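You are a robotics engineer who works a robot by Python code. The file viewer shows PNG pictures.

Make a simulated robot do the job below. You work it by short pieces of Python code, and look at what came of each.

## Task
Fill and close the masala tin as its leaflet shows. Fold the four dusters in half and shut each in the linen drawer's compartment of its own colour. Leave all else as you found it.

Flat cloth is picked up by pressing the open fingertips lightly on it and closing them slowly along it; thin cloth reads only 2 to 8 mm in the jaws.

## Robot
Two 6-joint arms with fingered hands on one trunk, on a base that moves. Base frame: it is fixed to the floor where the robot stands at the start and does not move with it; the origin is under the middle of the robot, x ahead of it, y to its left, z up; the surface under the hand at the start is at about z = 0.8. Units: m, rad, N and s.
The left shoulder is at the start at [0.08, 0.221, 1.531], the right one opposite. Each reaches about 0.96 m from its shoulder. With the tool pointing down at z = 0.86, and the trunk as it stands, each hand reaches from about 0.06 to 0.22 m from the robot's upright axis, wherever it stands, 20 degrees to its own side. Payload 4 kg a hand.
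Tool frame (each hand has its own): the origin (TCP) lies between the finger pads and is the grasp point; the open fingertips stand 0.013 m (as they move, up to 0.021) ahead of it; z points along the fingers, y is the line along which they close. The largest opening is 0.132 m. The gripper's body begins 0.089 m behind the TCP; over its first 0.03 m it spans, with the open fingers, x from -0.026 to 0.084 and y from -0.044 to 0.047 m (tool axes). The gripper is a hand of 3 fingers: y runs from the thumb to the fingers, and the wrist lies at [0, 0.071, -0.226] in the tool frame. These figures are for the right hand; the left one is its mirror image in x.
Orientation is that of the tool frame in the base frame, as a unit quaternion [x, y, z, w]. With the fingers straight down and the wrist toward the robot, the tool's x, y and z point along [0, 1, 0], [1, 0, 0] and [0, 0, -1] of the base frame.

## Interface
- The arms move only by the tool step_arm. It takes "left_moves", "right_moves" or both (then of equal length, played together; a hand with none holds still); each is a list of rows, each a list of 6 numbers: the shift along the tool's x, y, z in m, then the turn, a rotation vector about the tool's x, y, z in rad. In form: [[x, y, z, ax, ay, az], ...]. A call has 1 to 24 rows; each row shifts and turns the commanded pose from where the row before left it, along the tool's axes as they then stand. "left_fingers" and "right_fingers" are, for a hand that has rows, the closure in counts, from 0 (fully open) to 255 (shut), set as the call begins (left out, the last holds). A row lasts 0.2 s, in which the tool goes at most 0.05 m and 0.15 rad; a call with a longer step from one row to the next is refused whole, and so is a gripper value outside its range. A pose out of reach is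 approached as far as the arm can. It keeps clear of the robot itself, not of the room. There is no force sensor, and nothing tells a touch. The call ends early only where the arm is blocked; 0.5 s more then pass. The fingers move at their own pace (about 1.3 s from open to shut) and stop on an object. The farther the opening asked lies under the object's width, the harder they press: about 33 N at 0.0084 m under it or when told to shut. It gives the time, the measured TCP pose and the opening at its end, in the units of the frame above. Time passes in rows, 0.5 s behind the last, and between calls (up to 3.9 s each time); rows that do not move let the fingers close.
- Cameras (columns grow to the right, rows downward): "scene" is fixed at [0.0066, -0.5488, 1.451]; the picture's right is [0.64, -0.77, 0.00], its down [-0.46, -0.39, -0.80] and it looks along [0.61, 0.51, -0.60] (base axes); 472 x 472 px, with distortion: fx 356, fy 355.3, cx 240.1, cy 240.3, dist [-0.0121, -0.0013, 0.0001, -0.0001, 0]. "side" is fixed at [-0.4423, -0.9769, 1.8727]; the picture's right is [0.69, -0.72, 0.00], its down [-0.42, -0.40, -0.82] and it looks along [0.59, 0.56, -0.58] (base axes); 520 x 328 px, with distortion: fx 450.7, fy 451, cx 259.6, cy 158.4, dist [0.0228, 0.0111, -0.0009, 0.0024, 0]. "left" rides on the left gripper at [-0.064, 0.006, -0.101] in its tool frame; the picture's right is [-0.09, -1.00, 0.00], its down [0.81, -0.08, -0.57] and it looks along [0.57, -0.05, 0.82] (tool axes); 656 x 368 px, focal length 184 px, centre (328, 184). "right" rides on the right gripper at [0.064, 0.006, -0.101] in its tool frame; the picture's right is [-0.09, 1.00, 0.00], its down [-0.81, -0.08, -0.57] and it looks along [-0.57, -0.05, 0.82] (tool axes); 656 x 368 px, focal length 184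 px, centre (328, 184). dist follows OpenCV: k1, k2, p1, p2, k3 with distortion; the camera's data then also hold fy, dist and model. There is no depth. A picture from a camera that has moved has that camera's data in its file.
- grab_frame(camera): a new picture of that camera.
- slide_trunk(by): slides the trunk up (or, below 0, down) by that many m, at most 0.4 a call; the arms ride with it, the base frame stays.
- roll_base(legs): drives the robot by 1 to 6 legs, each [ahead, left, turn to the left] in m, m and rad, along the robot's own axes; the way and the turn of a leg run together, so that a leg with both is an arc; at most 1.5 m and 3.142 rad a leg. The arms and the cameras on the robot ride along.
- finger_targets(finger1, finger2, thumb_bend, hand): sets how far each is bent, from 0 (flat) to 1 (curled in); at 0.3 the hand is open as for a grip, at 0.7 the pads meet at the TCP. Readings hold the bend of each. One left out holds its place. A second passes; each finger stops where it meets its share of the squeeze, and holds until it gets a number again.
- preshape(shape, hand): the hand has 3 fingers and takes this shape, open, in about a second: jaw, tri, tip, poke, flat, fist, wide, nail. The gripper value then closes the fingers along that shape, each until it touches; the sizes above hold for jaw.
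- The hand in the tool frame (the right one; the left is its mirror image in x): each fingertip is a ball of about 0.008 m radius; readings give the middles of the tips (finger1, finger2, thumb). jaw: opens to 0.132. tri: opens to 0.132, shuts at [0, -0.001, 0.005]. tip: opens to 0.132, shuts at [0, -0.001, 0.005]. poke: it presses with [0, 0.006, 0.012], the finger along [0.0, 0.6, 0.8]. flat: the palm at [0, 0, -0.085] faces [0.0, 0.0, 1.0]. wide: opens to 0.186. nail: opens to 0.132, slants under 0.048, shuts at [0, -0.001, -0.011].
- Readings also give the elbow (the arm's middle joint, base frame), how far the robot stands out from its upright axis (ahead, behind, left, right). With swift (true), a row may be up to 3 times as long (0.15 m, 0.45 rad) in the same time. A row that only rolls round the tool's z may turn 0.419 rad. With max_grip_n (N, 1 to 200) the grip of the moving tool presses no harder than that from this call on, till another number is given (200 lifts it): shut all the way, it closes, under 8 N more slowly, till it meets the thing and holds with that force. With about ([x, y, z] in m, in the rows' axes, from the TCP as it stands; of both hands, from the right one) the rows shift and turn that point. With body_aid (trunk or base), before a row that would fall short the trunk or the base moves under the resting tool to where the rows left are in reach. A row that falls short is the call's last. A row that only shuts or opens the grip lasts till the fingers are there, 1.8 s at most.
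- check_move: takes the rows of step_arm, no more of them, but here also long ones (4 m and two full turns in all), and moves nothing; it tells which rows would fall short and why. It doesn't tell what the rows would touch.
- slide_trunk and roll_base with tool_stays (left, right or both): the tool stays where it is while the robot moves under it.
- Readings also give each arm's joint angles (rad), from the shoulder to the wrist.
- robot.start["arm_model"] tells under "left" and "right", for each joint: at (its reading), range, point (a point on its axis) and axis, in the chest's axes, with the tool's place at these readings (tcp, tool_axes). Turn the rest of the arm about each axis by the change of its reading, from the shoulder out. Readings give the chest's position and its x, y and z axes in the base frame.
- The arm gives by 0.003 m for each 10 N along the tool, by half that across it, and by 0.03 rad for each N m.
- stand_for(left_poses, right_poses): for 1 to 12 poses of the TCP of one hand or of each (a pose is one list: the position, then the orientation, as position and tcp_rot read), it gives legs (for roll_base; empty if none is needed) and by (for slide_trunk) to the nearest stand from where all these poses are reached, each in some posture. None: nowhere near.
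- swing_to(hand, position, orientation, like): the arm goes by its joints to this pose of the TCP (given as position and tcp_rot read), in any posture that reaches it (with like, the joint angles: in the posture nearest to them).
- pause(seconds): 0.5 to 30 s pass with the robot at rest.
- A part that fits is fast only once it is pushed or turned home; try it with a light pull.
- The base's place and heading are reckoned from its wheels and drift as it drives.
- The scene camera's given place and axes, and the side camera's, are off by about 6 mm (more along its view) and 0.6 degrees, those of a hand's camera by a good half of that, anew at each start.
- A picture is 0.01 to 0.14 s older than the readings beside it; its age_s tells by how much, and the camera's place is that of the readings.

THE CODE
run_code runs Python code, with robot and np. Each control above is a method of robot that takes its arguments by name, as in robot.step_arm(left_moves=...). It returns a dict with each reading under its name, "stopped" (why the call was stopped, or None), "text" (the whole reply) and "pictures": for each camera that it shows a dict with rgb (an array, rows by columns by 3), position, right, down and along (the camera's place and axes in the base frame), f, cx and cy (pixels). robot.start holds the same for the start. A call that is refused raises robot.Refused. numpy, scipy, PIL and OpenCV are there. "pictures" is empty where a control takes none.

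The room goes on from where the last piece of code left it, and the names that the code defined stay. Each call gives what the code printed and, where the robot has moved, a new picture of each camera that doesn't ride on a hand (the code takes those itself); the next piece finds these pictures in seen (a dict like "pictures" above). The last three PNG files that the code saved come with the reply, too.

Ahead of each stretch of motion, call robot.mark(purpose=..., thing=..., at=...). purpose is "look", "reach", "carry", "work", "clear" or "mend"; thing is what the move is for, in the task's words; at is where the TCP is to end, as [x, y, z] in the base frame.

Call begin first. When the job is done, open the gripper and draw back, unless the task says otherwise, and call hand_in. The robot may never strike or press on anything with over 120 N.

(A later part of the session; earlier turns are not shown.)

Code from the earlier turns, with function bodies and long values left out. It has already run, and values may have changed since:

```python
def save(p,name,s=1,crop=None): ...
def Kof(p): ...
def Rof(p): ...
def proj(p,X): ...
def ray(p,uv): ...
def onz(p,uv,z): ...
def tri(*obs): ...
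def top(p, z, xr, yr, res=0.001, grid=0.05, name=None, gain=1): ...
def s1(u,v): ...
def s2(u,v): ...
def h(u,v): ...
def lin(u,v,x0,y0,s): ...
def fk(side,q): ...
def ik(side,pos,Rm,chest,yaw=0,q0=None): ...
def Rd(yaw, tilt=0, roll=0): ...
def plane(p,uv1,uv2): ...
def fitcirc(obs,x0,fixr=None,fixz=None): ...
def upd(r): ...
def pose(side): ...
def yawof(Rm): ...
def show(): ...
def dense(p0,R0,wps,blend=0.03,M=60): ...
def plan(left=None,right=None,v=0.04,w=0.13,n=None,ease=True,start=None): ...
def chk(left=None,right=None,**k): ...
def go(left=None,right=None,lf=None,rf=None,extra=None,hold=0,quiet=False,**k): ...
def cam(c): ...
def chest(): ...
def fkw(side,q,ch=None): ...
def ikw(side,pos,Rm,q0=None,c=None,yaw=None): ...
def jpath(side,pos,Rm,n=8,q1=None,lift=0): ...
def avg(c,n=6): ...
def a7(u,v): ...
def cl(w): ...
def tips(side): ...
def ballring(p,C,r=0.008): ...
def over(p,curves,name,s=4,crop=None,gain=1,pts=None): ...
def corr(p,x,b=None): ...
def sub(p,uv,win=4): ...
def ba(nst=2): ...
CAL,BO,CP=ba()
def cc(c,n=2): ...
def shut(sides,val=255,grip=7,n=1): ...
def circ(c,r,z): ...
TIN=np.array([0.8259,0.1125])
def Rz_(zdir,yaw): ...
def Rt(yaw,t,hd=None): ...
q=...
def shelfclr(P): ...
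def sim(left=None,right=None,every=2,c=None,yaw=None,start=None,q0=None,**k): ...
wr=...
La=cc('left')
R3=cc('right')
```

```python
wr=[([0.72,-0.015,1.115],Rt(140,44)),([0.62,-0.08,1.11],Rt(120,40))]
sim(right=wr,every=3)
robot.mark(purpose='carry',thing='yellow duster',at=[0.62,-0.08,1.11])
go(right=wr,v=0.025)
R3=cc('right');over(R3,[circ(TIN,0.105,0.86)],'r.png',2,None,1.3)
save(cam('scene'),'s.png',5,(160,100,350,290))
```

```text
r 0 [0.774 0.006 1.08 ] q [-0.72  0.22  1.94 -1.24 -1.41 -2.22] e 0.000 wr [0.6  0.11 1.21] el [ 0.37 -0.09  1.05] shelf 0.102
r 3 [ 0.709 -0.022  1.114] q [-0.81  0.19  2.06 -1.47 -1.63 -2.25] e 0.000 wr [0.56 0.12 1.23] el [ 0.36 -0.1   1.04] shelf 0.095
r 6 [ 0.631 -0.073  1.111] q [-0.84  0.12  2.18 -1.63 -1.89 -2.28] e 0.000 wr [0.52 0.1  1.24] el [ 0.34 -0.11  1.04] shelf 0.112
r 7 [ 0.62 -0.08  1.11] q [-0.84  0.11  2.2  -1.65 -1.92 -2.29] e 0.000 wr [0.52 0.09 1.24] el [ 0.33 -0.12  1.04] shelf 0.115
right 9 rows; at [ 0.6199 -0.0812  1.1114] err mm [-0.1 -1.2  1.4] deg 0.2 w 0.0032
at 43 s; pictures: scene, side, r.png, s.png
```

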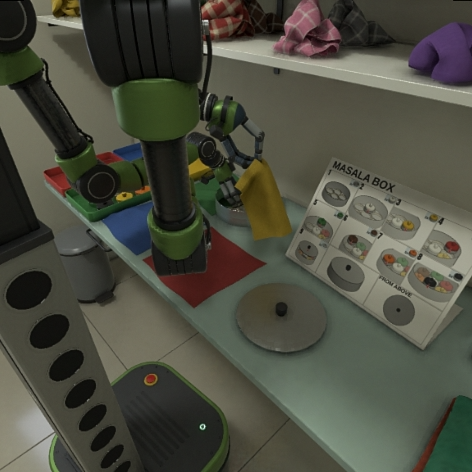

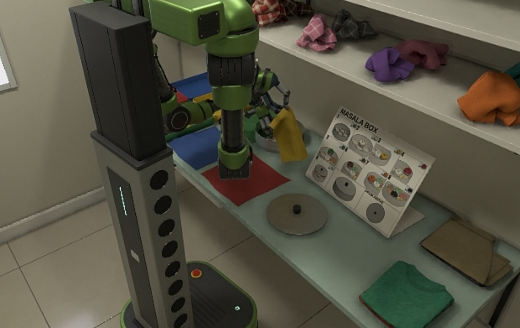

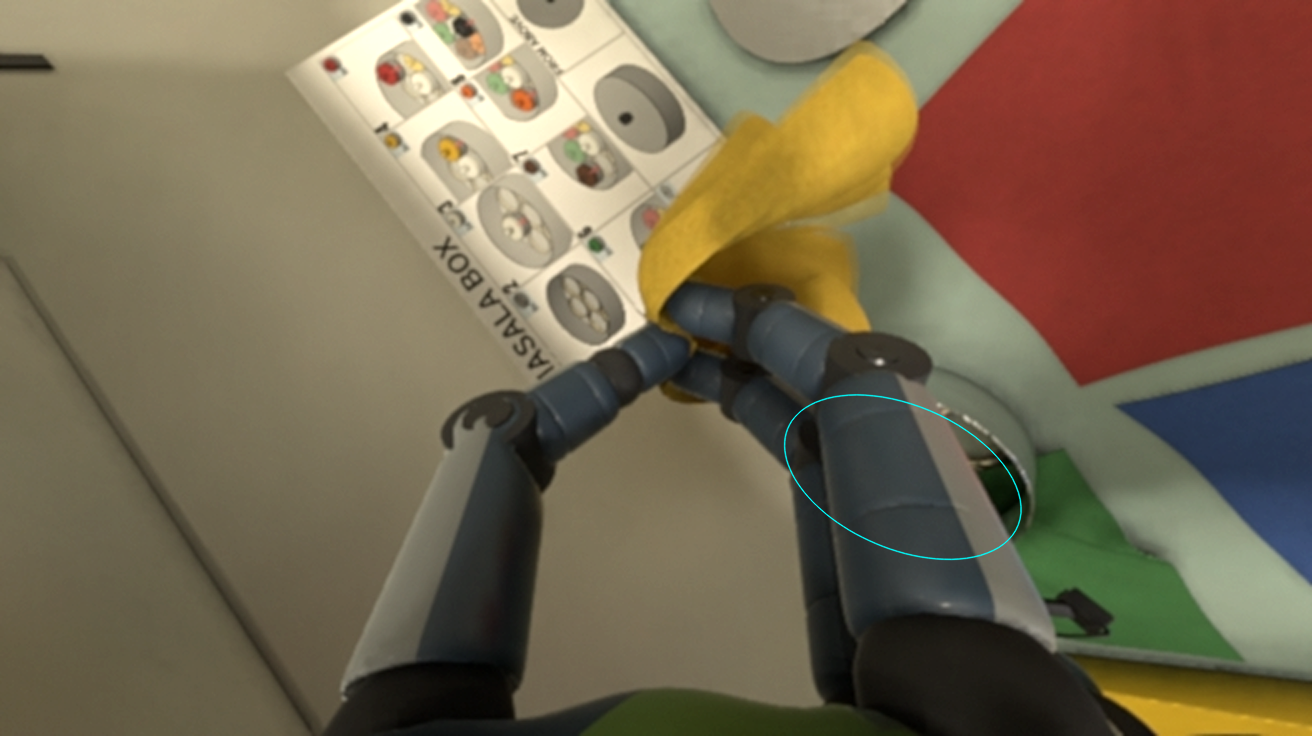

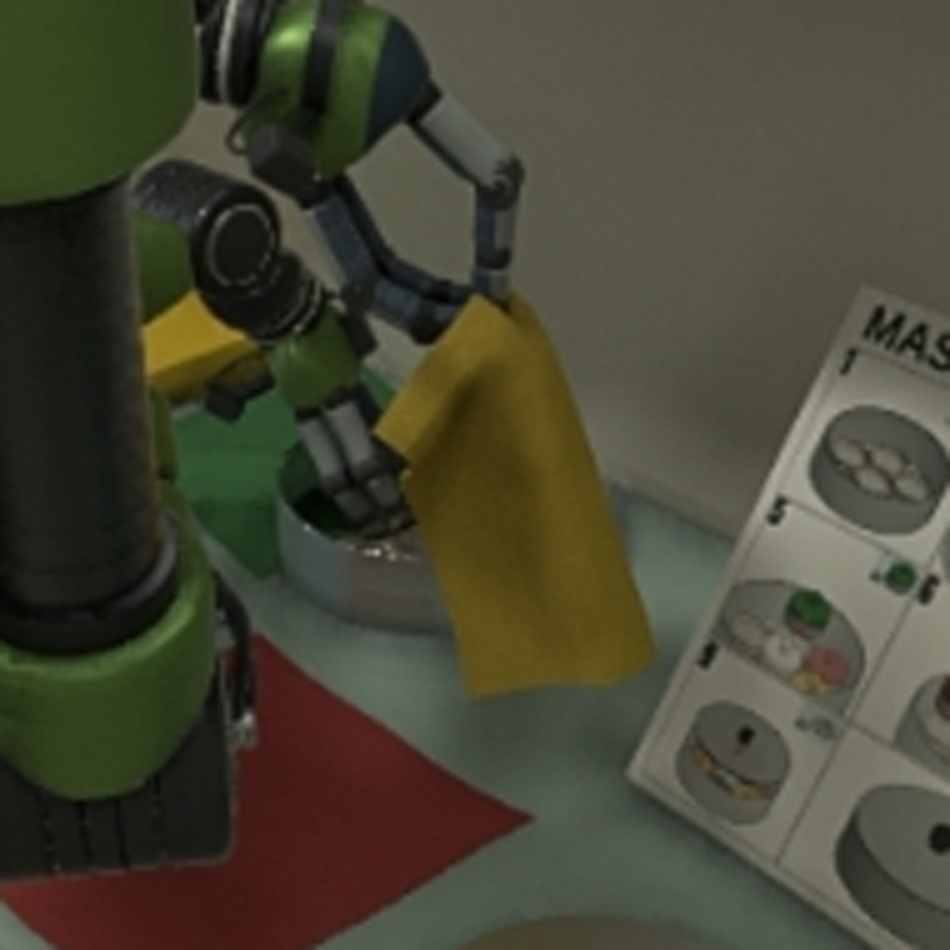

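```python
RLEAF=R3
wr=[([0.545,-0.20,1.075],Rt(98,32)),([0.505,-0.28,0.985],Rt(84,25)),([0.49,-0.40,0.865],Rt(84,18)),([0.475,-0.50,0.835],Rt(84,15)),([0.465,-0.58,0.825],Rt(84,12))]
wl=[([0.80,0.17,0.89],None),([0.74,0.27,0.93],Rd(-145))]
chk(left=wl,right=wr,v=0.035)
robot.mark(purpose='carry',thing='yellow duster',at=[0.465,-0.58,0.825])
go(left=wl,right=wr,v=0.035);show()
R3=cc('right');save(R3,'r.png',2);L3=cc('left');save(L3,'l.png',2)
save(cam('side'),'s.png',5,(250,160,450,328))
```

```text
20 rows: right hand would fall short: row 3, 4, 5 (row 3: joint 5 at its end (1 is at the shoulder); short by 0.019 m and 0.052 rad; another posture of the arm reaches the last pose; with body_aid the robot looks for a place from which the rows are in reach)
left fingertips at the last pose, as now bent (base frame): [[0.725, 0.275, 0.922], [0.739, 0.255, 0.92], [0.746, 0.275, 0.923]]
right fingertips at the last pose, as now bent (base frame): [[0.454, -0.568, 0.816], [0.478, -0.574, 0.815], [0.465, -0.578, 0.821]]
left 20 rows; at [0.805  0.1533 0.8493] err mm [  65.  -116.7  -80.7] deg 31.0 w 0.0043
right 20 rows; at [ 0.5895 -0.1352  1.0929] err mm [124.5 444.8 267.9] deg 35.8 w 0.003
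left [0.805  0.1533 0.8493] yaw -152.4 z [ 0.105 -0.498 -0.861] w 0.0043 q [-0.09  0.14  0.    1.58  0.04 -1.02 -2.35] elb [0.3754, 0.2616, 1.0404]
right [ 0.5895 -0.1352  1.0929] yaw 110.1 z [ 0.213 -0.556 -0.803] w 0.003 q [-0.74  0.    0.    2.31 -1.66 -2.01 -2.27] elb [0.3143, -0.1469, 1.0305]
t 45.2 base [0.2036, 0.0517, 0.002] chest [0.2069, 0.0503, 1.4065] stopped None
at 49 s; pictures: scene, side, r.png, l.png, s.png
```

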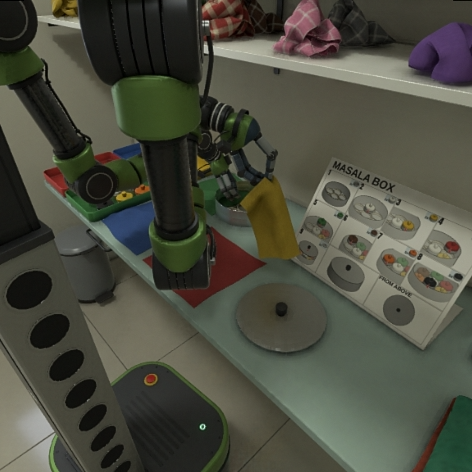

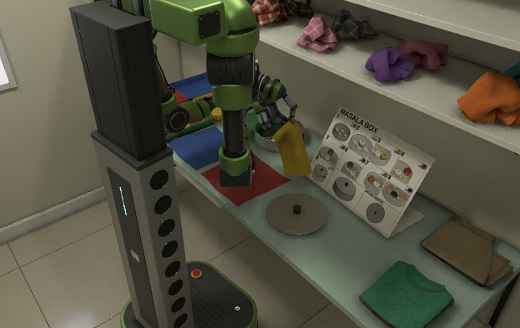

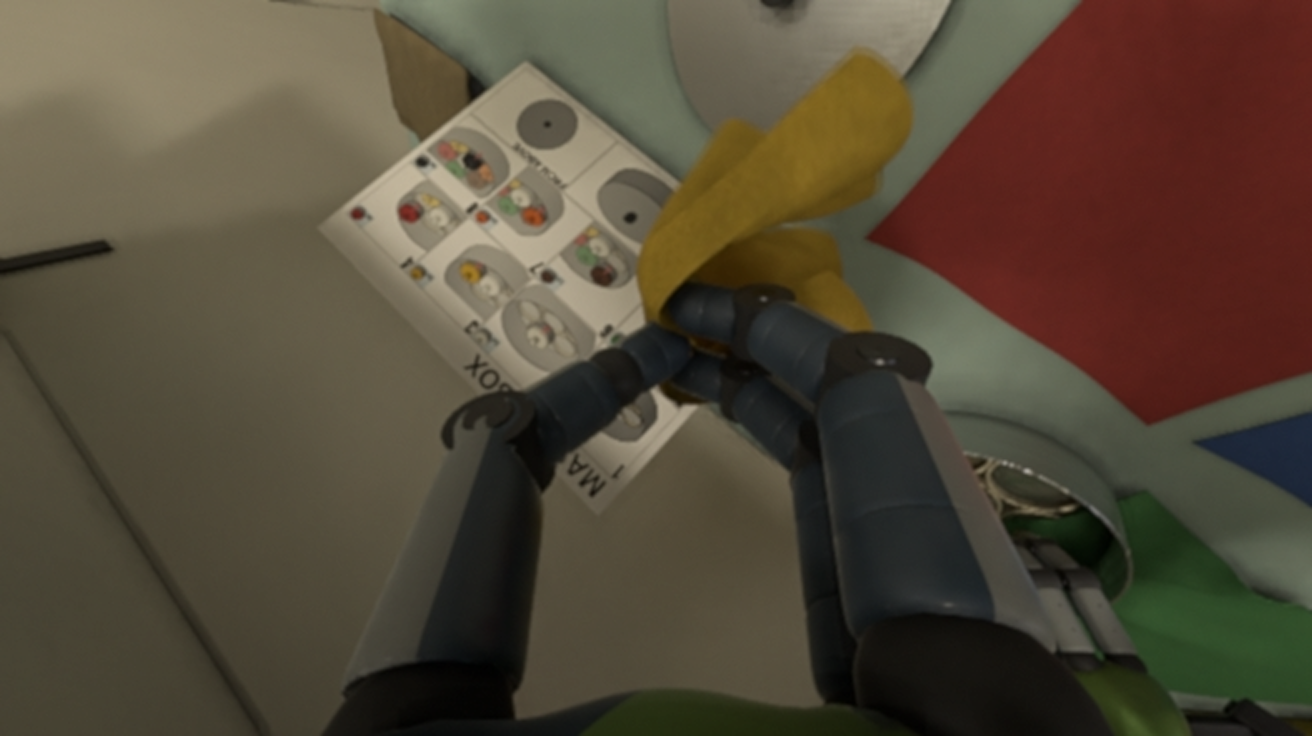

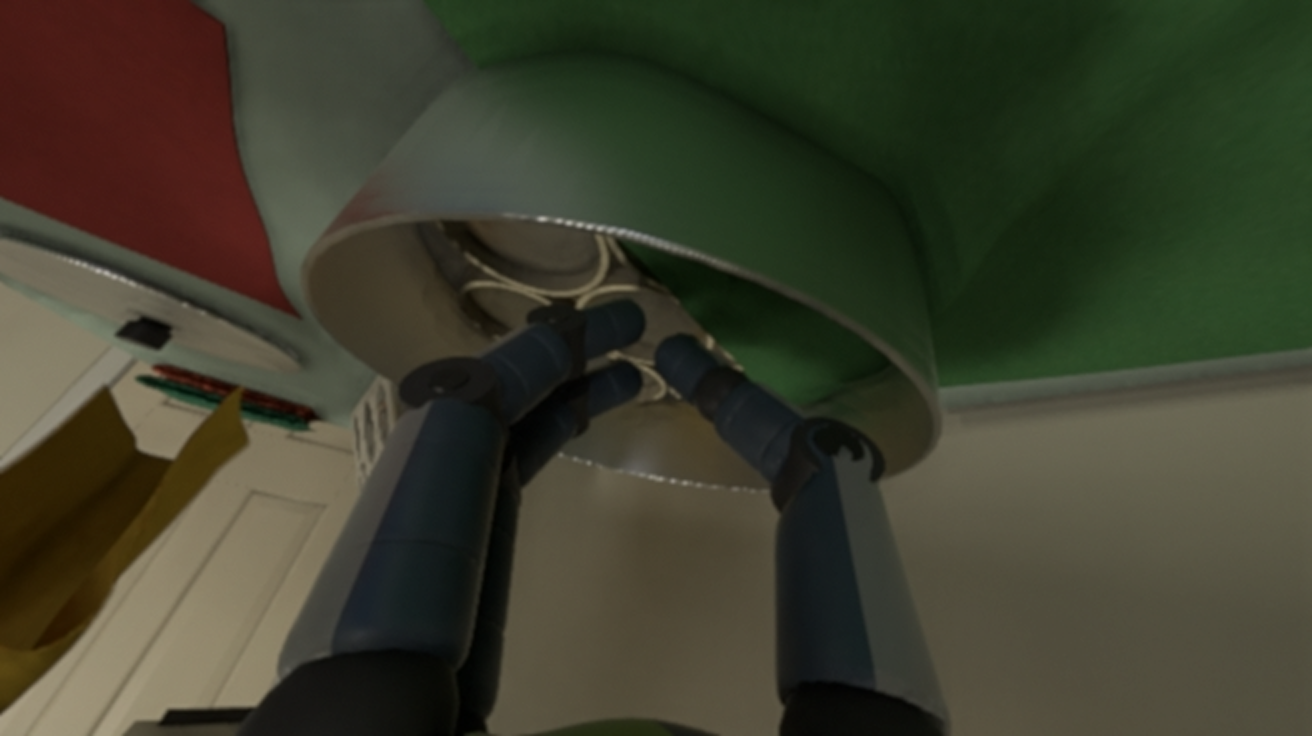

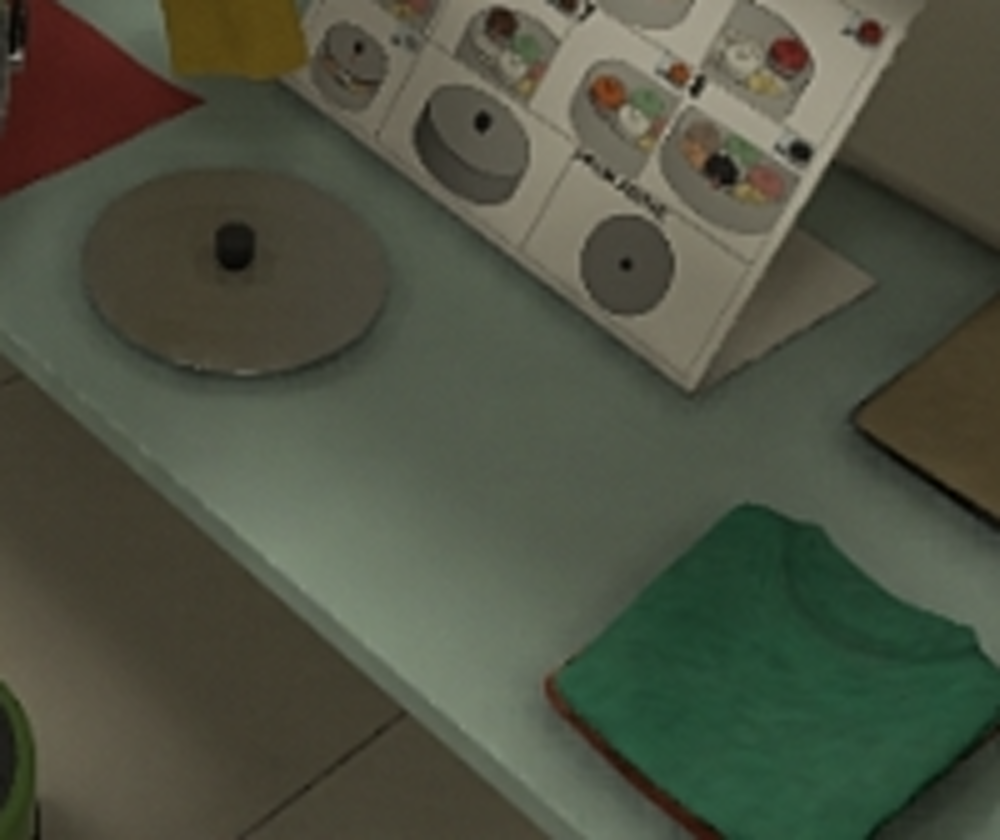

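```python
_go=go
def go(left=None,right=None,force=False,**k):
    pk={a:b for a,b in k.items() if a in('v','w','n','ease')}
    rows,_=plan(left,right,**pk);n=len(list(rows.values())[0])
    if n>24:
        pk2=dict(pk);pk2['n']=24;rows,_=plan(left,right,**pk2)
    t=robot.check_move(**{s+'_moves':x for s,x in rows.items()})['text']
    if 'every row is in reach' not in t and not force: raise RuntimeError(t)
    return _go(left,right,**k)
wr=[([0.55,-0.21,1.07],Rt(112,30)),([0.505,-0.28,0.985],Rt(94,22)),([0.49,-0.40,0.865],Rt(84,18)),([0.475,-0.50,0.835],Rt(84,15)),([0.465,-0.58,0.825],Rt(84,12))]
wl=[([0.80,0.18,0.90],None),([0.74,0.27,0.93],Rd(-145))]
sim(right=wr,v=0.035)
robot.mark(purpose='carry',thing='yellow duster',at=[0.465,-0.58,0.825])
go(left=wl,right=wr,v=0.035);show()
R3=cc('right');save(R3,'r.png',2);L3=cc('left');save(L3,'l.png',2)
save(cam('side'),'s.png',5,(250,160,450,328))
```

```text
r 0 [ 0.59  -0.135  1.093] q [-0.73  0.01  2.29 -1.64 -2.01 -2.27] e 0.000 wr [0.52 0.04 1.23] el [ 0.31 -0.14  1.03] shelf 0.129
r 2 [ 0.567 -0.177  1.08 ] q [-0.64 -0.12  2.42 -1.52 -1.97 -2.25] e 0.000 wr [ 0.5  -0.01  1.23] el [ 0.28 -0.18  1.03] shelf 0.143
r 4 [ 0.539 -0.227  1.049] q [-0.47 -0.27  2.5  -1.36 -1.93 -2.16] e 0.000 wr [ 0.49 -0.07  1.22] el [ 0.23 -0.2   1.03] shelf 0.163
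r 6 [ 0.513 -0.267  1.001] q [-0.27 -0.37  2.45 -1.22 -1.91 -1.99] e 0.000 wr [ 0.49 -0.11  1.18] el [ 0.19 -0.2   1.04] shelf 0.175
r 8 [ 0.501 -0.312  0.953] q [-0.03 -0.42  2.36 -1.1  -1.76 -1.9 ] e 0.000 wr [ 0.5  -0.17  1.14] el [ 0.17 -0.18  1.05] shelf 0.199
r 10 [ 0.495 -0.36   0.905] q [ 0.21 -0.42  2.23 -1.02 -1.56 -1.86] e 0.000 wr [ 0.5  -0.22  1.09] el [ 0.17 -0.15  1.05] shelf 0.231
r 12 [ 0.488 -0.41   0.862] q [ 0.44 -0.38  2.09 -0.95 -1.37 -1.88] e 0.000 wr [ 0.5  -0.27  1.06] el [ 0.19 -0.13  1.04] shelf 0.263
r 14 [ 0.479 -0.474  0.843] q [ 0.7  -0.3   1.99 -0.84 -1.17 -2.03] e 0.000 wr [ 0.49 -0.35  1.04] el [ 0.23 -0.13  1.04] shelf 0.277
r 16 [ 0.47 -0.54  0.83] q [ 0.9  -0.17  1.86 -0.71 -1.05 -2.2 ] e 0.000 wr [ 0.48 -0.42  1.03] el [ 0.27 -0.15  1.03] shelf 0.285
r 18 [ 0.465 -0.58   0.825] q [ 0.99 -0.08  1.77 -0.64 -1.01 -2.3 ] e 0.000 wr [ 0.48 -0.46  1.03] el [ 0.29 -0.18  1.03] shelf 0.286
Traceback (most recent call last):
  File "code29", line 15, in <module>
    go(left=wl,right=wr,v=0.035);show()
    ~~^^^^^^^^^^^^^^^^^^^^^^^^^^
  File "code29", line 9, in go
    if 'every row is in reach' not in t and not force: raise RuntimeError(t)
                                                       ^^^^^^^^^^^^^^^^^^^^^
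RuntimeError: right hand would fall short: row 11, 12, 13, 14, 15, 16, 17, 18 (row 11: the arm would meet the robot's body; short by 0.019 m and 0.017 rad; another posture of the arm reaches the last pose; with body_aid the robot looks for a place from which the rows are in reach)
left fingertips at the last pose, as now bent (base frame): [[0.725, 0.274, 0.926], [0.74, 0.255, 0.926], [0.749, 0.276, 0.927]]
right fingertips at the last pose, as now bent (base frame): [[0.452, -0.569, 0.819], [0.475, -0.574, 0.819], [0.463, -0.579, 0.824]]
at 49 s; pictures: scene, side
```

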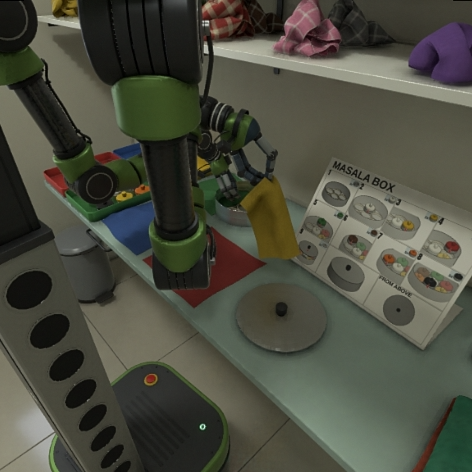

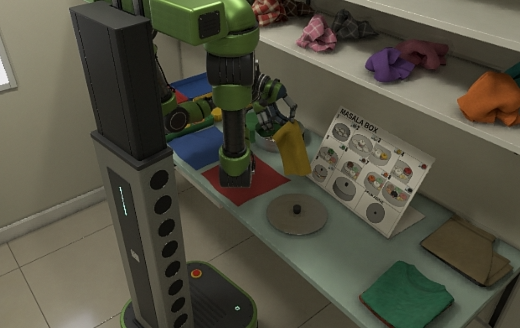

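```python
def ok(left=None,right=None,**k):
    rows,_=plan(left,right,**k)
    if len(list(rows.values())[0])>24: k['n']=24;rows,_=plan(left,right,**k)
    t=robot.check_move(**{s+'_moves':x for s,x in rows.items()})['text'];return t.split('\n')[0][:170]
V={}
for nm,(y1,y2,t1,dx) in {'a':(90,78,10,0.0),'b':(88,72,8,0.01),'c':(85,65,5,0.01)}.items():
    V[nm]=[([0.56,-0.22,1.07],Rt(110,28)),([0.52+dx,-0.31,0.985],Rt(y1,t1+5)),([0.495+dx,-0.42,0.875],Rt(y2,t1-3)),([0.478,-0.51,0.835],Rt(y2,t1-3)),([0.465,-0.58,0.825],Rt(y2,t1))]
    print(nm,ok(left=wl,right=V[nm],v=0.035))
sim(right=V['a'],v=0.035,every=3)
```

```text
a every row is in reach
b every row is in reach
c every row is in reach
r 0 [ 0.59  -0.135  1.093] q [-0.73  0.01  2.29 -1.64 -2.01 -2.27] e 0.000 wr [0.52 0.04 1.23] el [ 0.31 -0.14  1.03] shelf 0.129
r 3 [ 0.564 -0.21   1.073] q [-0.51 -0.16  2.48 -1.4  -1.93 -2.26] e 0.000 wr [ 0.5  -0.05  1.24] el [ 0.26 -0.18  1.03] shelf 0.137
r 6 [ 0.533 -0.281  1.012] q [-0.13 -0.28  2.47 -1.13 -1.88 -2.1 ] e 0.000 wr [ 0.52 -0.14  1.2 ] el [ 0.22 -0.18  1.04] shelf 0.141
r 9 [ 0.511 -0.35   0.945] q [ 0.26 -0.32  2.33 -0.9  -1.7  -2.03] e 0.000 wr [ 0.52 -0.23  1.15] el [ 0.2  -0.15  1.04] shelf 0.172
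r 12 [ 0.495 -0.42   0.875] q [ 0.58 -0.27  2.11 -0.76 -1.5  -2.02] e 0.000 wr [ 0.52 -0.32  1.09] el [ 0.23 -0.14  1.03] shelf 0.223
r 15 [ 0.478 -0.509  0.835] q [ 0.85 -0.16  1.9  -0.67 -1.25 -2.15] e 0.000 wr [ 0.5  -0.41  1.05] el [ 0.27 -0.16  1.03] shelf 0.263
r 18 [ 0.465 -0.58   0.825] q [ 0.98 -0.05  1.74 -0.67 -1.11 -2.22] e 0.000 wr [ 0.49 -0.47  1.03] el [ 0.3  -0.19  1.03] shelf 0.279
at 49 s; pictures: scene, side
```

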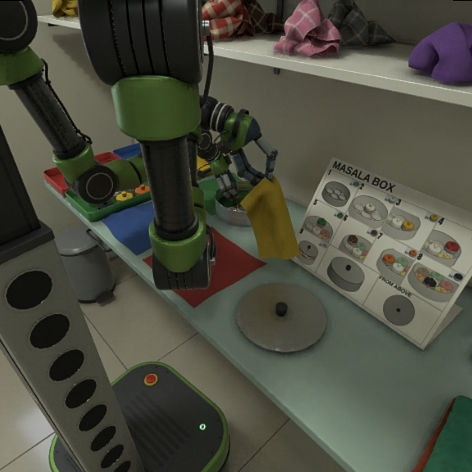

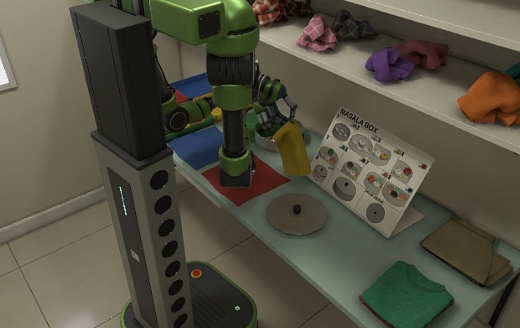

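```python
robot.mark(purpose='carry',thing='yellow duster',at=[0.465,-0.58,0.825])
go(left=wl,right=V['a'],v=0.035);show()
R3=cc('right');save(R3,'r.png',2);L3=cc('left');save(L3,'l.png',2)
save(cam('side'),'s.png',5,(250,160,450,328))
```

```text
left 18 rows; at [0.7404 0.2696 0.931 ] err mm [ 0.4 -0.4  1. ] deg 0.1 w 0.0044
right 18 rows; at [ 0.4619 -0.5796  0.8245] err mm [-3.1  0.4 -0.5] deg 0.3 w 0.003
left [0.7404 0.2696 0.931 ] yaw -144.9 z [-0.002  0.001 -1.   ] w 0.0044 q [-0.11  0.1   0.    1.93 -0.44 -1.48 -2.52] elb [0.3624, 0.2625, 1.0346]
right [ 0.4619 -0.5796  0.8245] yaw 78.1 z [-0.033 -0.167 -0.985] w 0.003 q [ 1.   -0.06  0.    1.76 -0.65 -1.1  -2.23] elb [0.2949, -0.1847, 1.0253]
t 53.4 base [0.2037, 0.0517, 0.002] chest [0.2077, 0.0479, 1.4053] stopped None
at 53 s; pictures: scene, side, r.png, l.png, s.png
```

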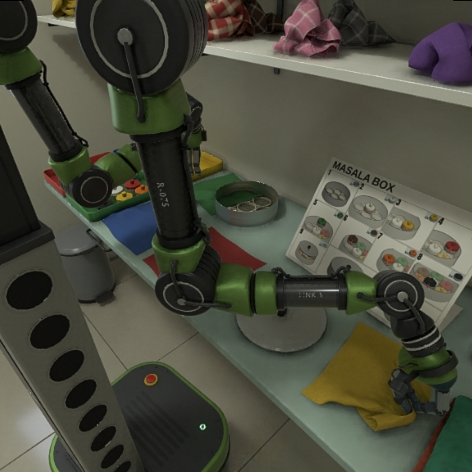

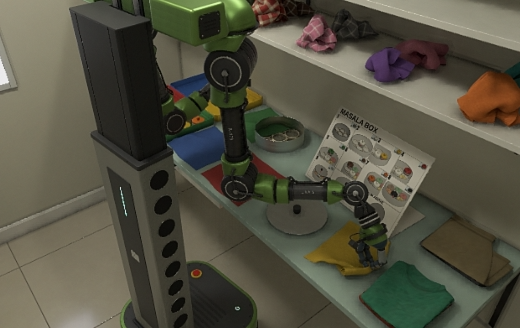

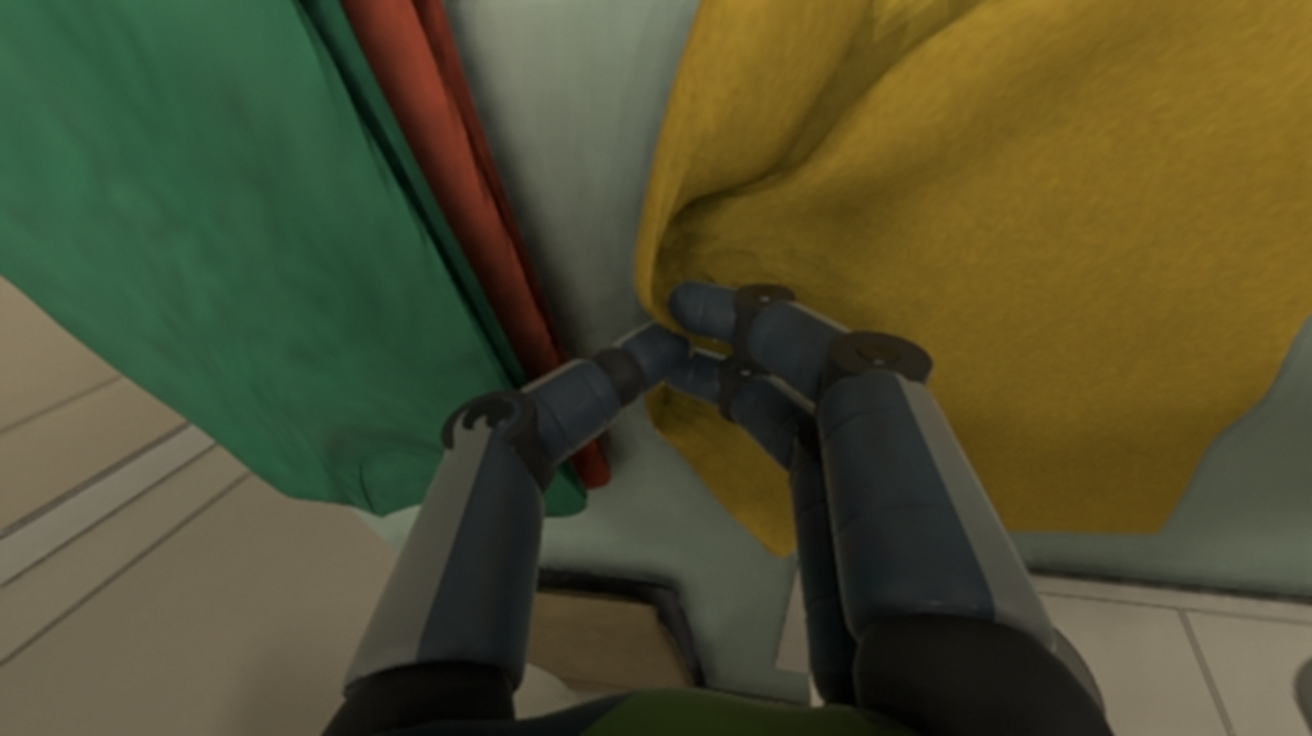

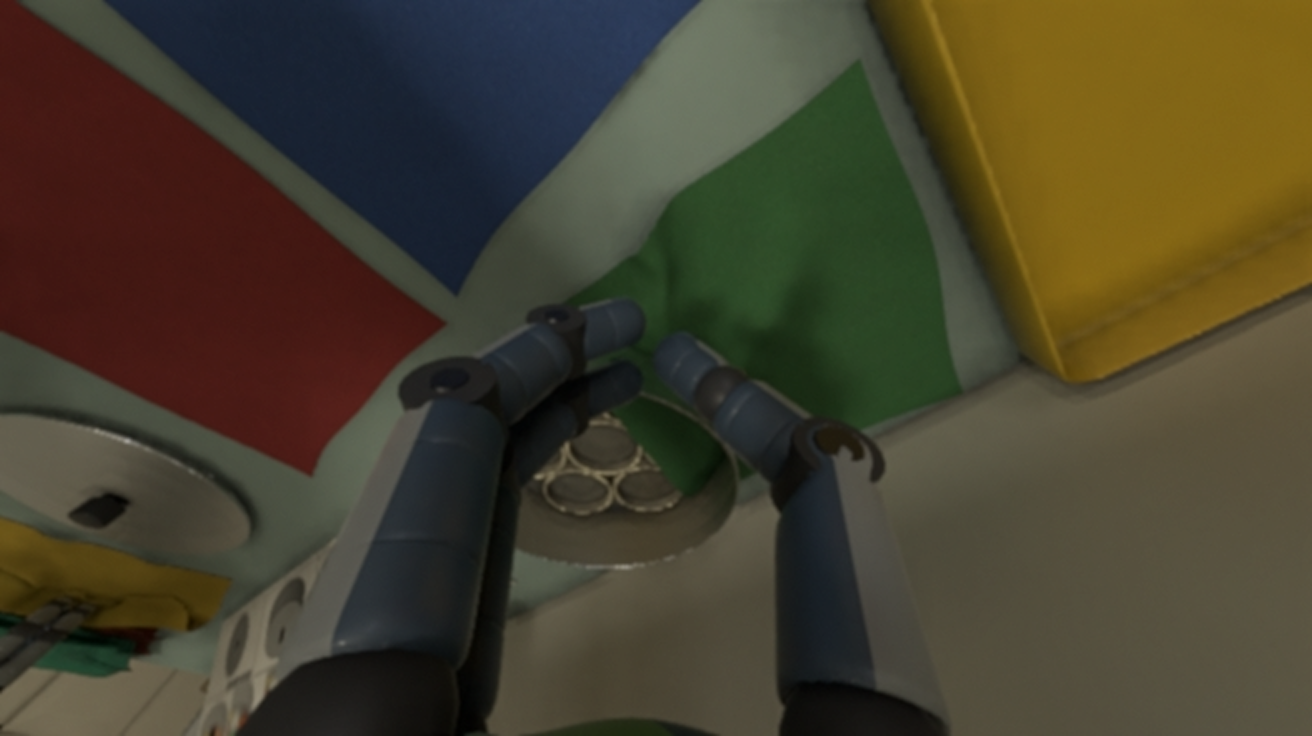

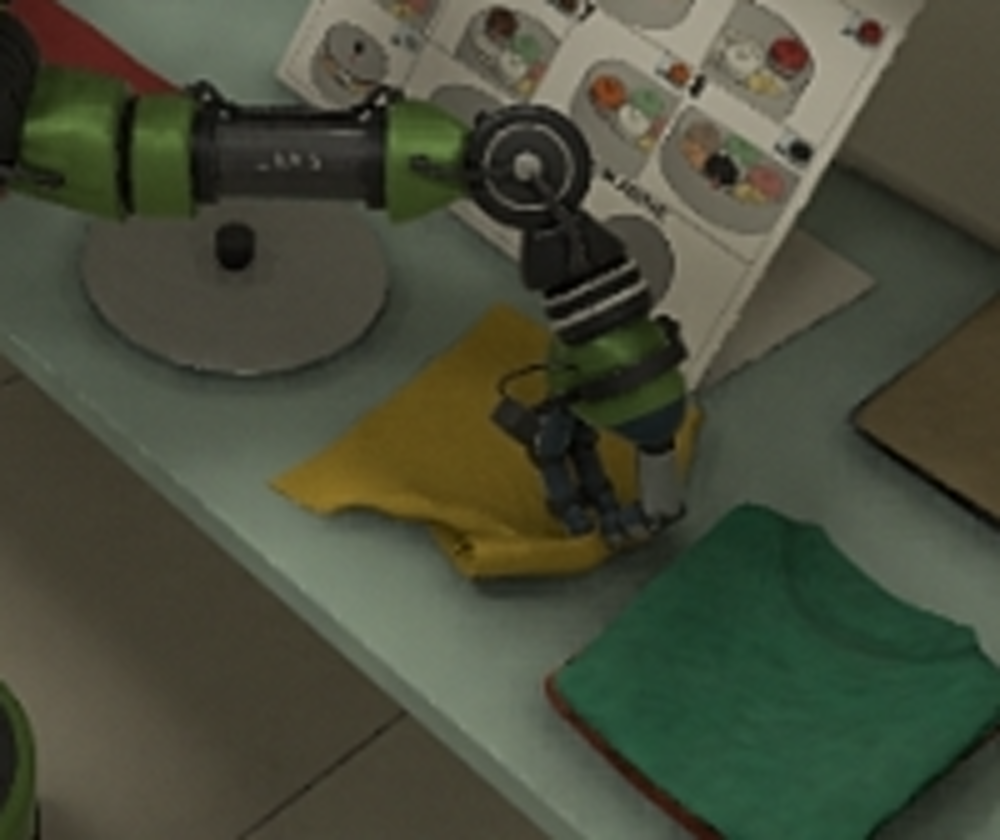

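```python
S3=cc('scene',4);D3=cc('side',4)
over(L3,[circ(TIN,0.105,0.86)],'a.png',8,(245,175,395,300),1.8)
im1=top(L3,0.8145,(0.66,1.0),(-0.05,0.45),res=0.0005,gain=1.8,name='t1.png')
over(S3,[circ(TIN,0.105,0.86)],'b.png',10,(200,165,300,245),1.5)
```

```text
at 53 s; pictures: a.png, t1.png, b.png
```

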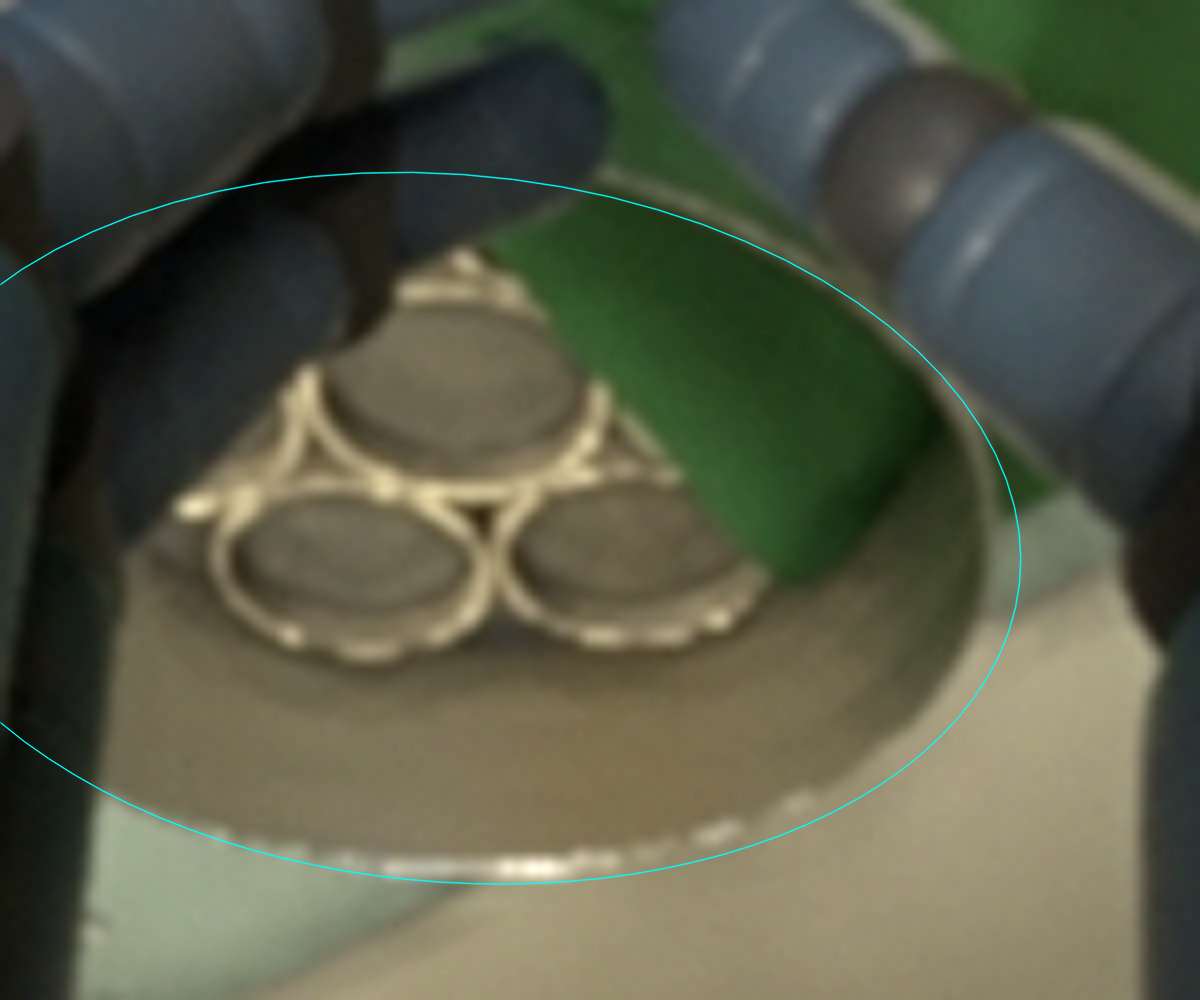

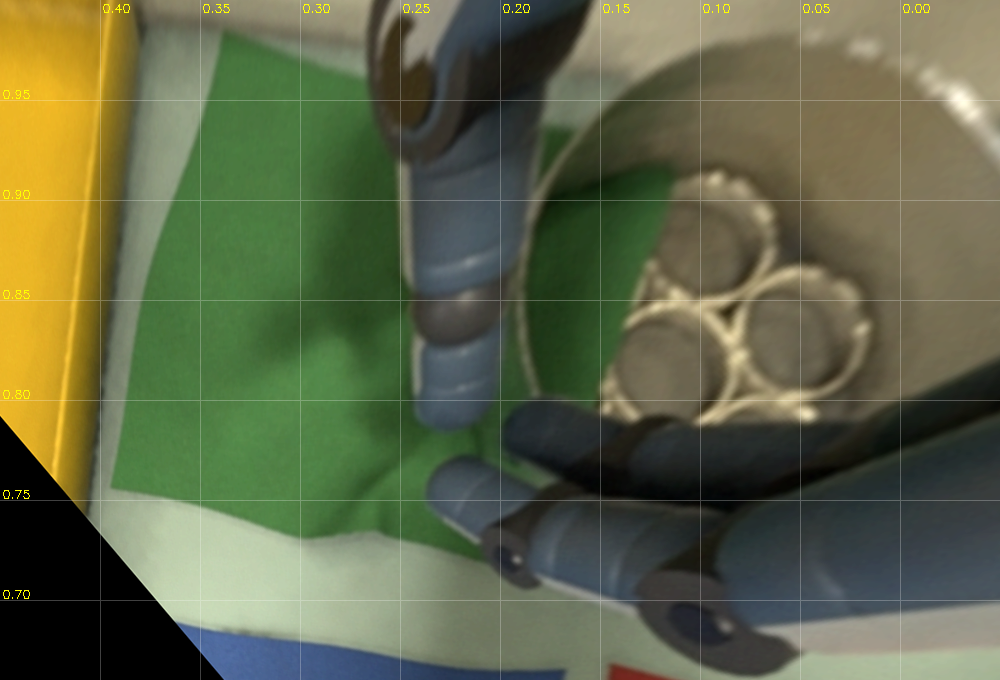

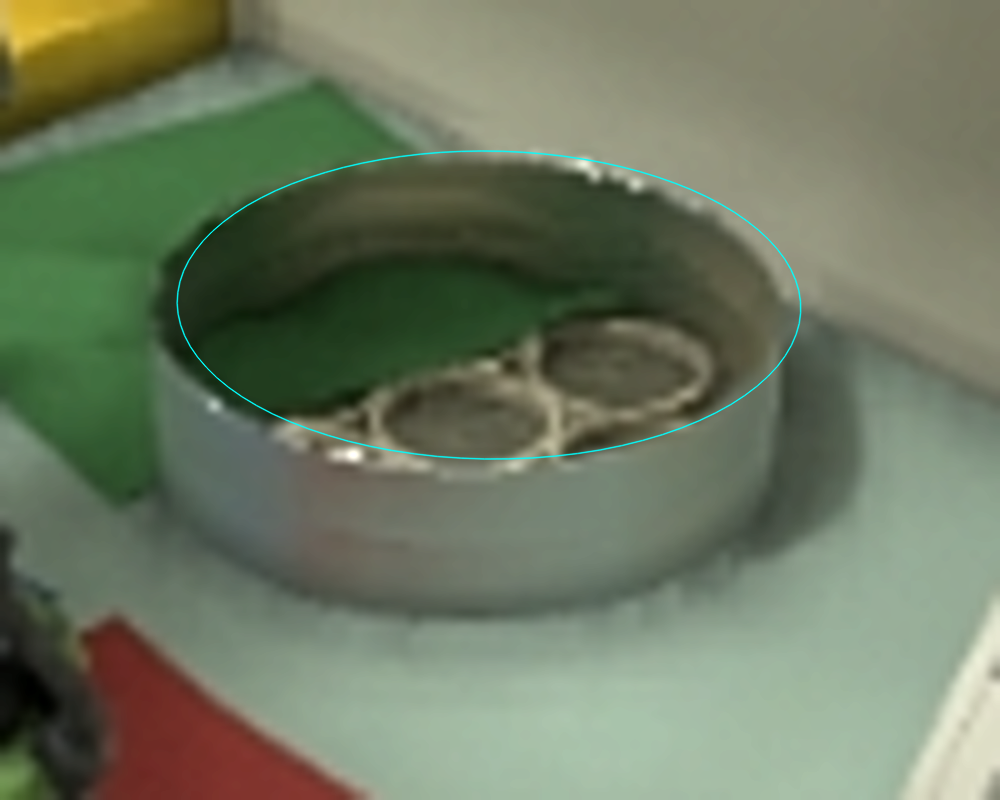

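```python
TIN=np.array([0.816,0.112])
print(onz(L3,[h(860,61),h(770,134),h(680,192),h(640,252)],0.802))
RRp=Rz_([0.1,0.5,-0.86],150)
offR=RRp@np.array([0.0125,0.008,0.005]);tgtR=np.array([0.779,0.102,0.8205])-offR;print(offR,tgtR)
robot.mark(purpose='clear',thing='yellow duster',at=[0.48,-0.55,0.88])
wr1=[([0.465,-0.578,0.83],None),([0.475,-0.57,0.885],None)]
wr2=[([0.53,-0.42,0.95],Rd(95)),([0.62,-0.17,0.96],Rd(130)),(tgtR+[-0.025,-0.05,0.10],RRp),(tgtR+[-0.003,-0.012,0.04],RRp)]
wl2=[([0.77,0.295,0.84],Rd(-160))]
print(ok(right=wr1+wr2,left=wl2))
go(right=wr1,rf=cl(0.036),n=5,v=0.03)
robot.mark(purpose='reach',thing='masala tin and green duster',at=(tgtR+[-0.003,-0.012,0.04]).tolist())
go(right=wr2,left=wl2,rf=250,lf=cl(0.045),v=0.043);show()
R3=cc('right');over(R3,[circ(TIN,0.105,0.86)],'r.png',2,None,1.3);L3=cc('left');save(L3,'l.png',2)
save(cam('side'),'s.png',5,(250,160,450,328))
```

```text
[[0.7608 0.399  0.802 ]
 [0.7511 0.3524 0.802 ]
 [0.7341 0.3017 0.802 ]
 [0.7382 0.2606 0.802 ]]
[-0.0124 -0.0031 -0.009 ] [0.7914 0.1051 0.8295]
every row is in reach
right 5 rows; at [ 0.4757 -0.5698  0.8849] err mm [ 0.7  0.2 -0.1] deg 0.1 w 0.037
left 20 rows; at [0.7699 0.2955 0.8391] err mm [-0.1  0.5 -0.9] deg 0.5 w 0.046
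right 20 rows; at [0.7886 0.0925 0.868 ] err mm [ 0.2 -0.6 -1.5] deg 0.2 w 0.0026
left [0.7699 0.2955 0.8391] yaw -160.1 z [ 0.001 -0.008 -1.   ] w 0.046 q [ 0.    0.1   0.    1.67 -0.24 -1.11 -2.76] elb [0.3589, 0.2712, 1.0355]
right [0.7886 0.0925 0.868 ] yaw 152.3 z [ 0.098  0.502 -0.86 ] w 0.0026 q [-0.41  0.2   0.    1.56 -0.2  -1.09 -1.99] elb [0.3878, -0.1243, 1.0454]
t 59.9 base [0.2037, 0.0517, 0.002] chest [0.2068, 0.0493, 1.4053] stopped None
at 60 s; pictures: scene, side, r.png, l.png, s.png
```

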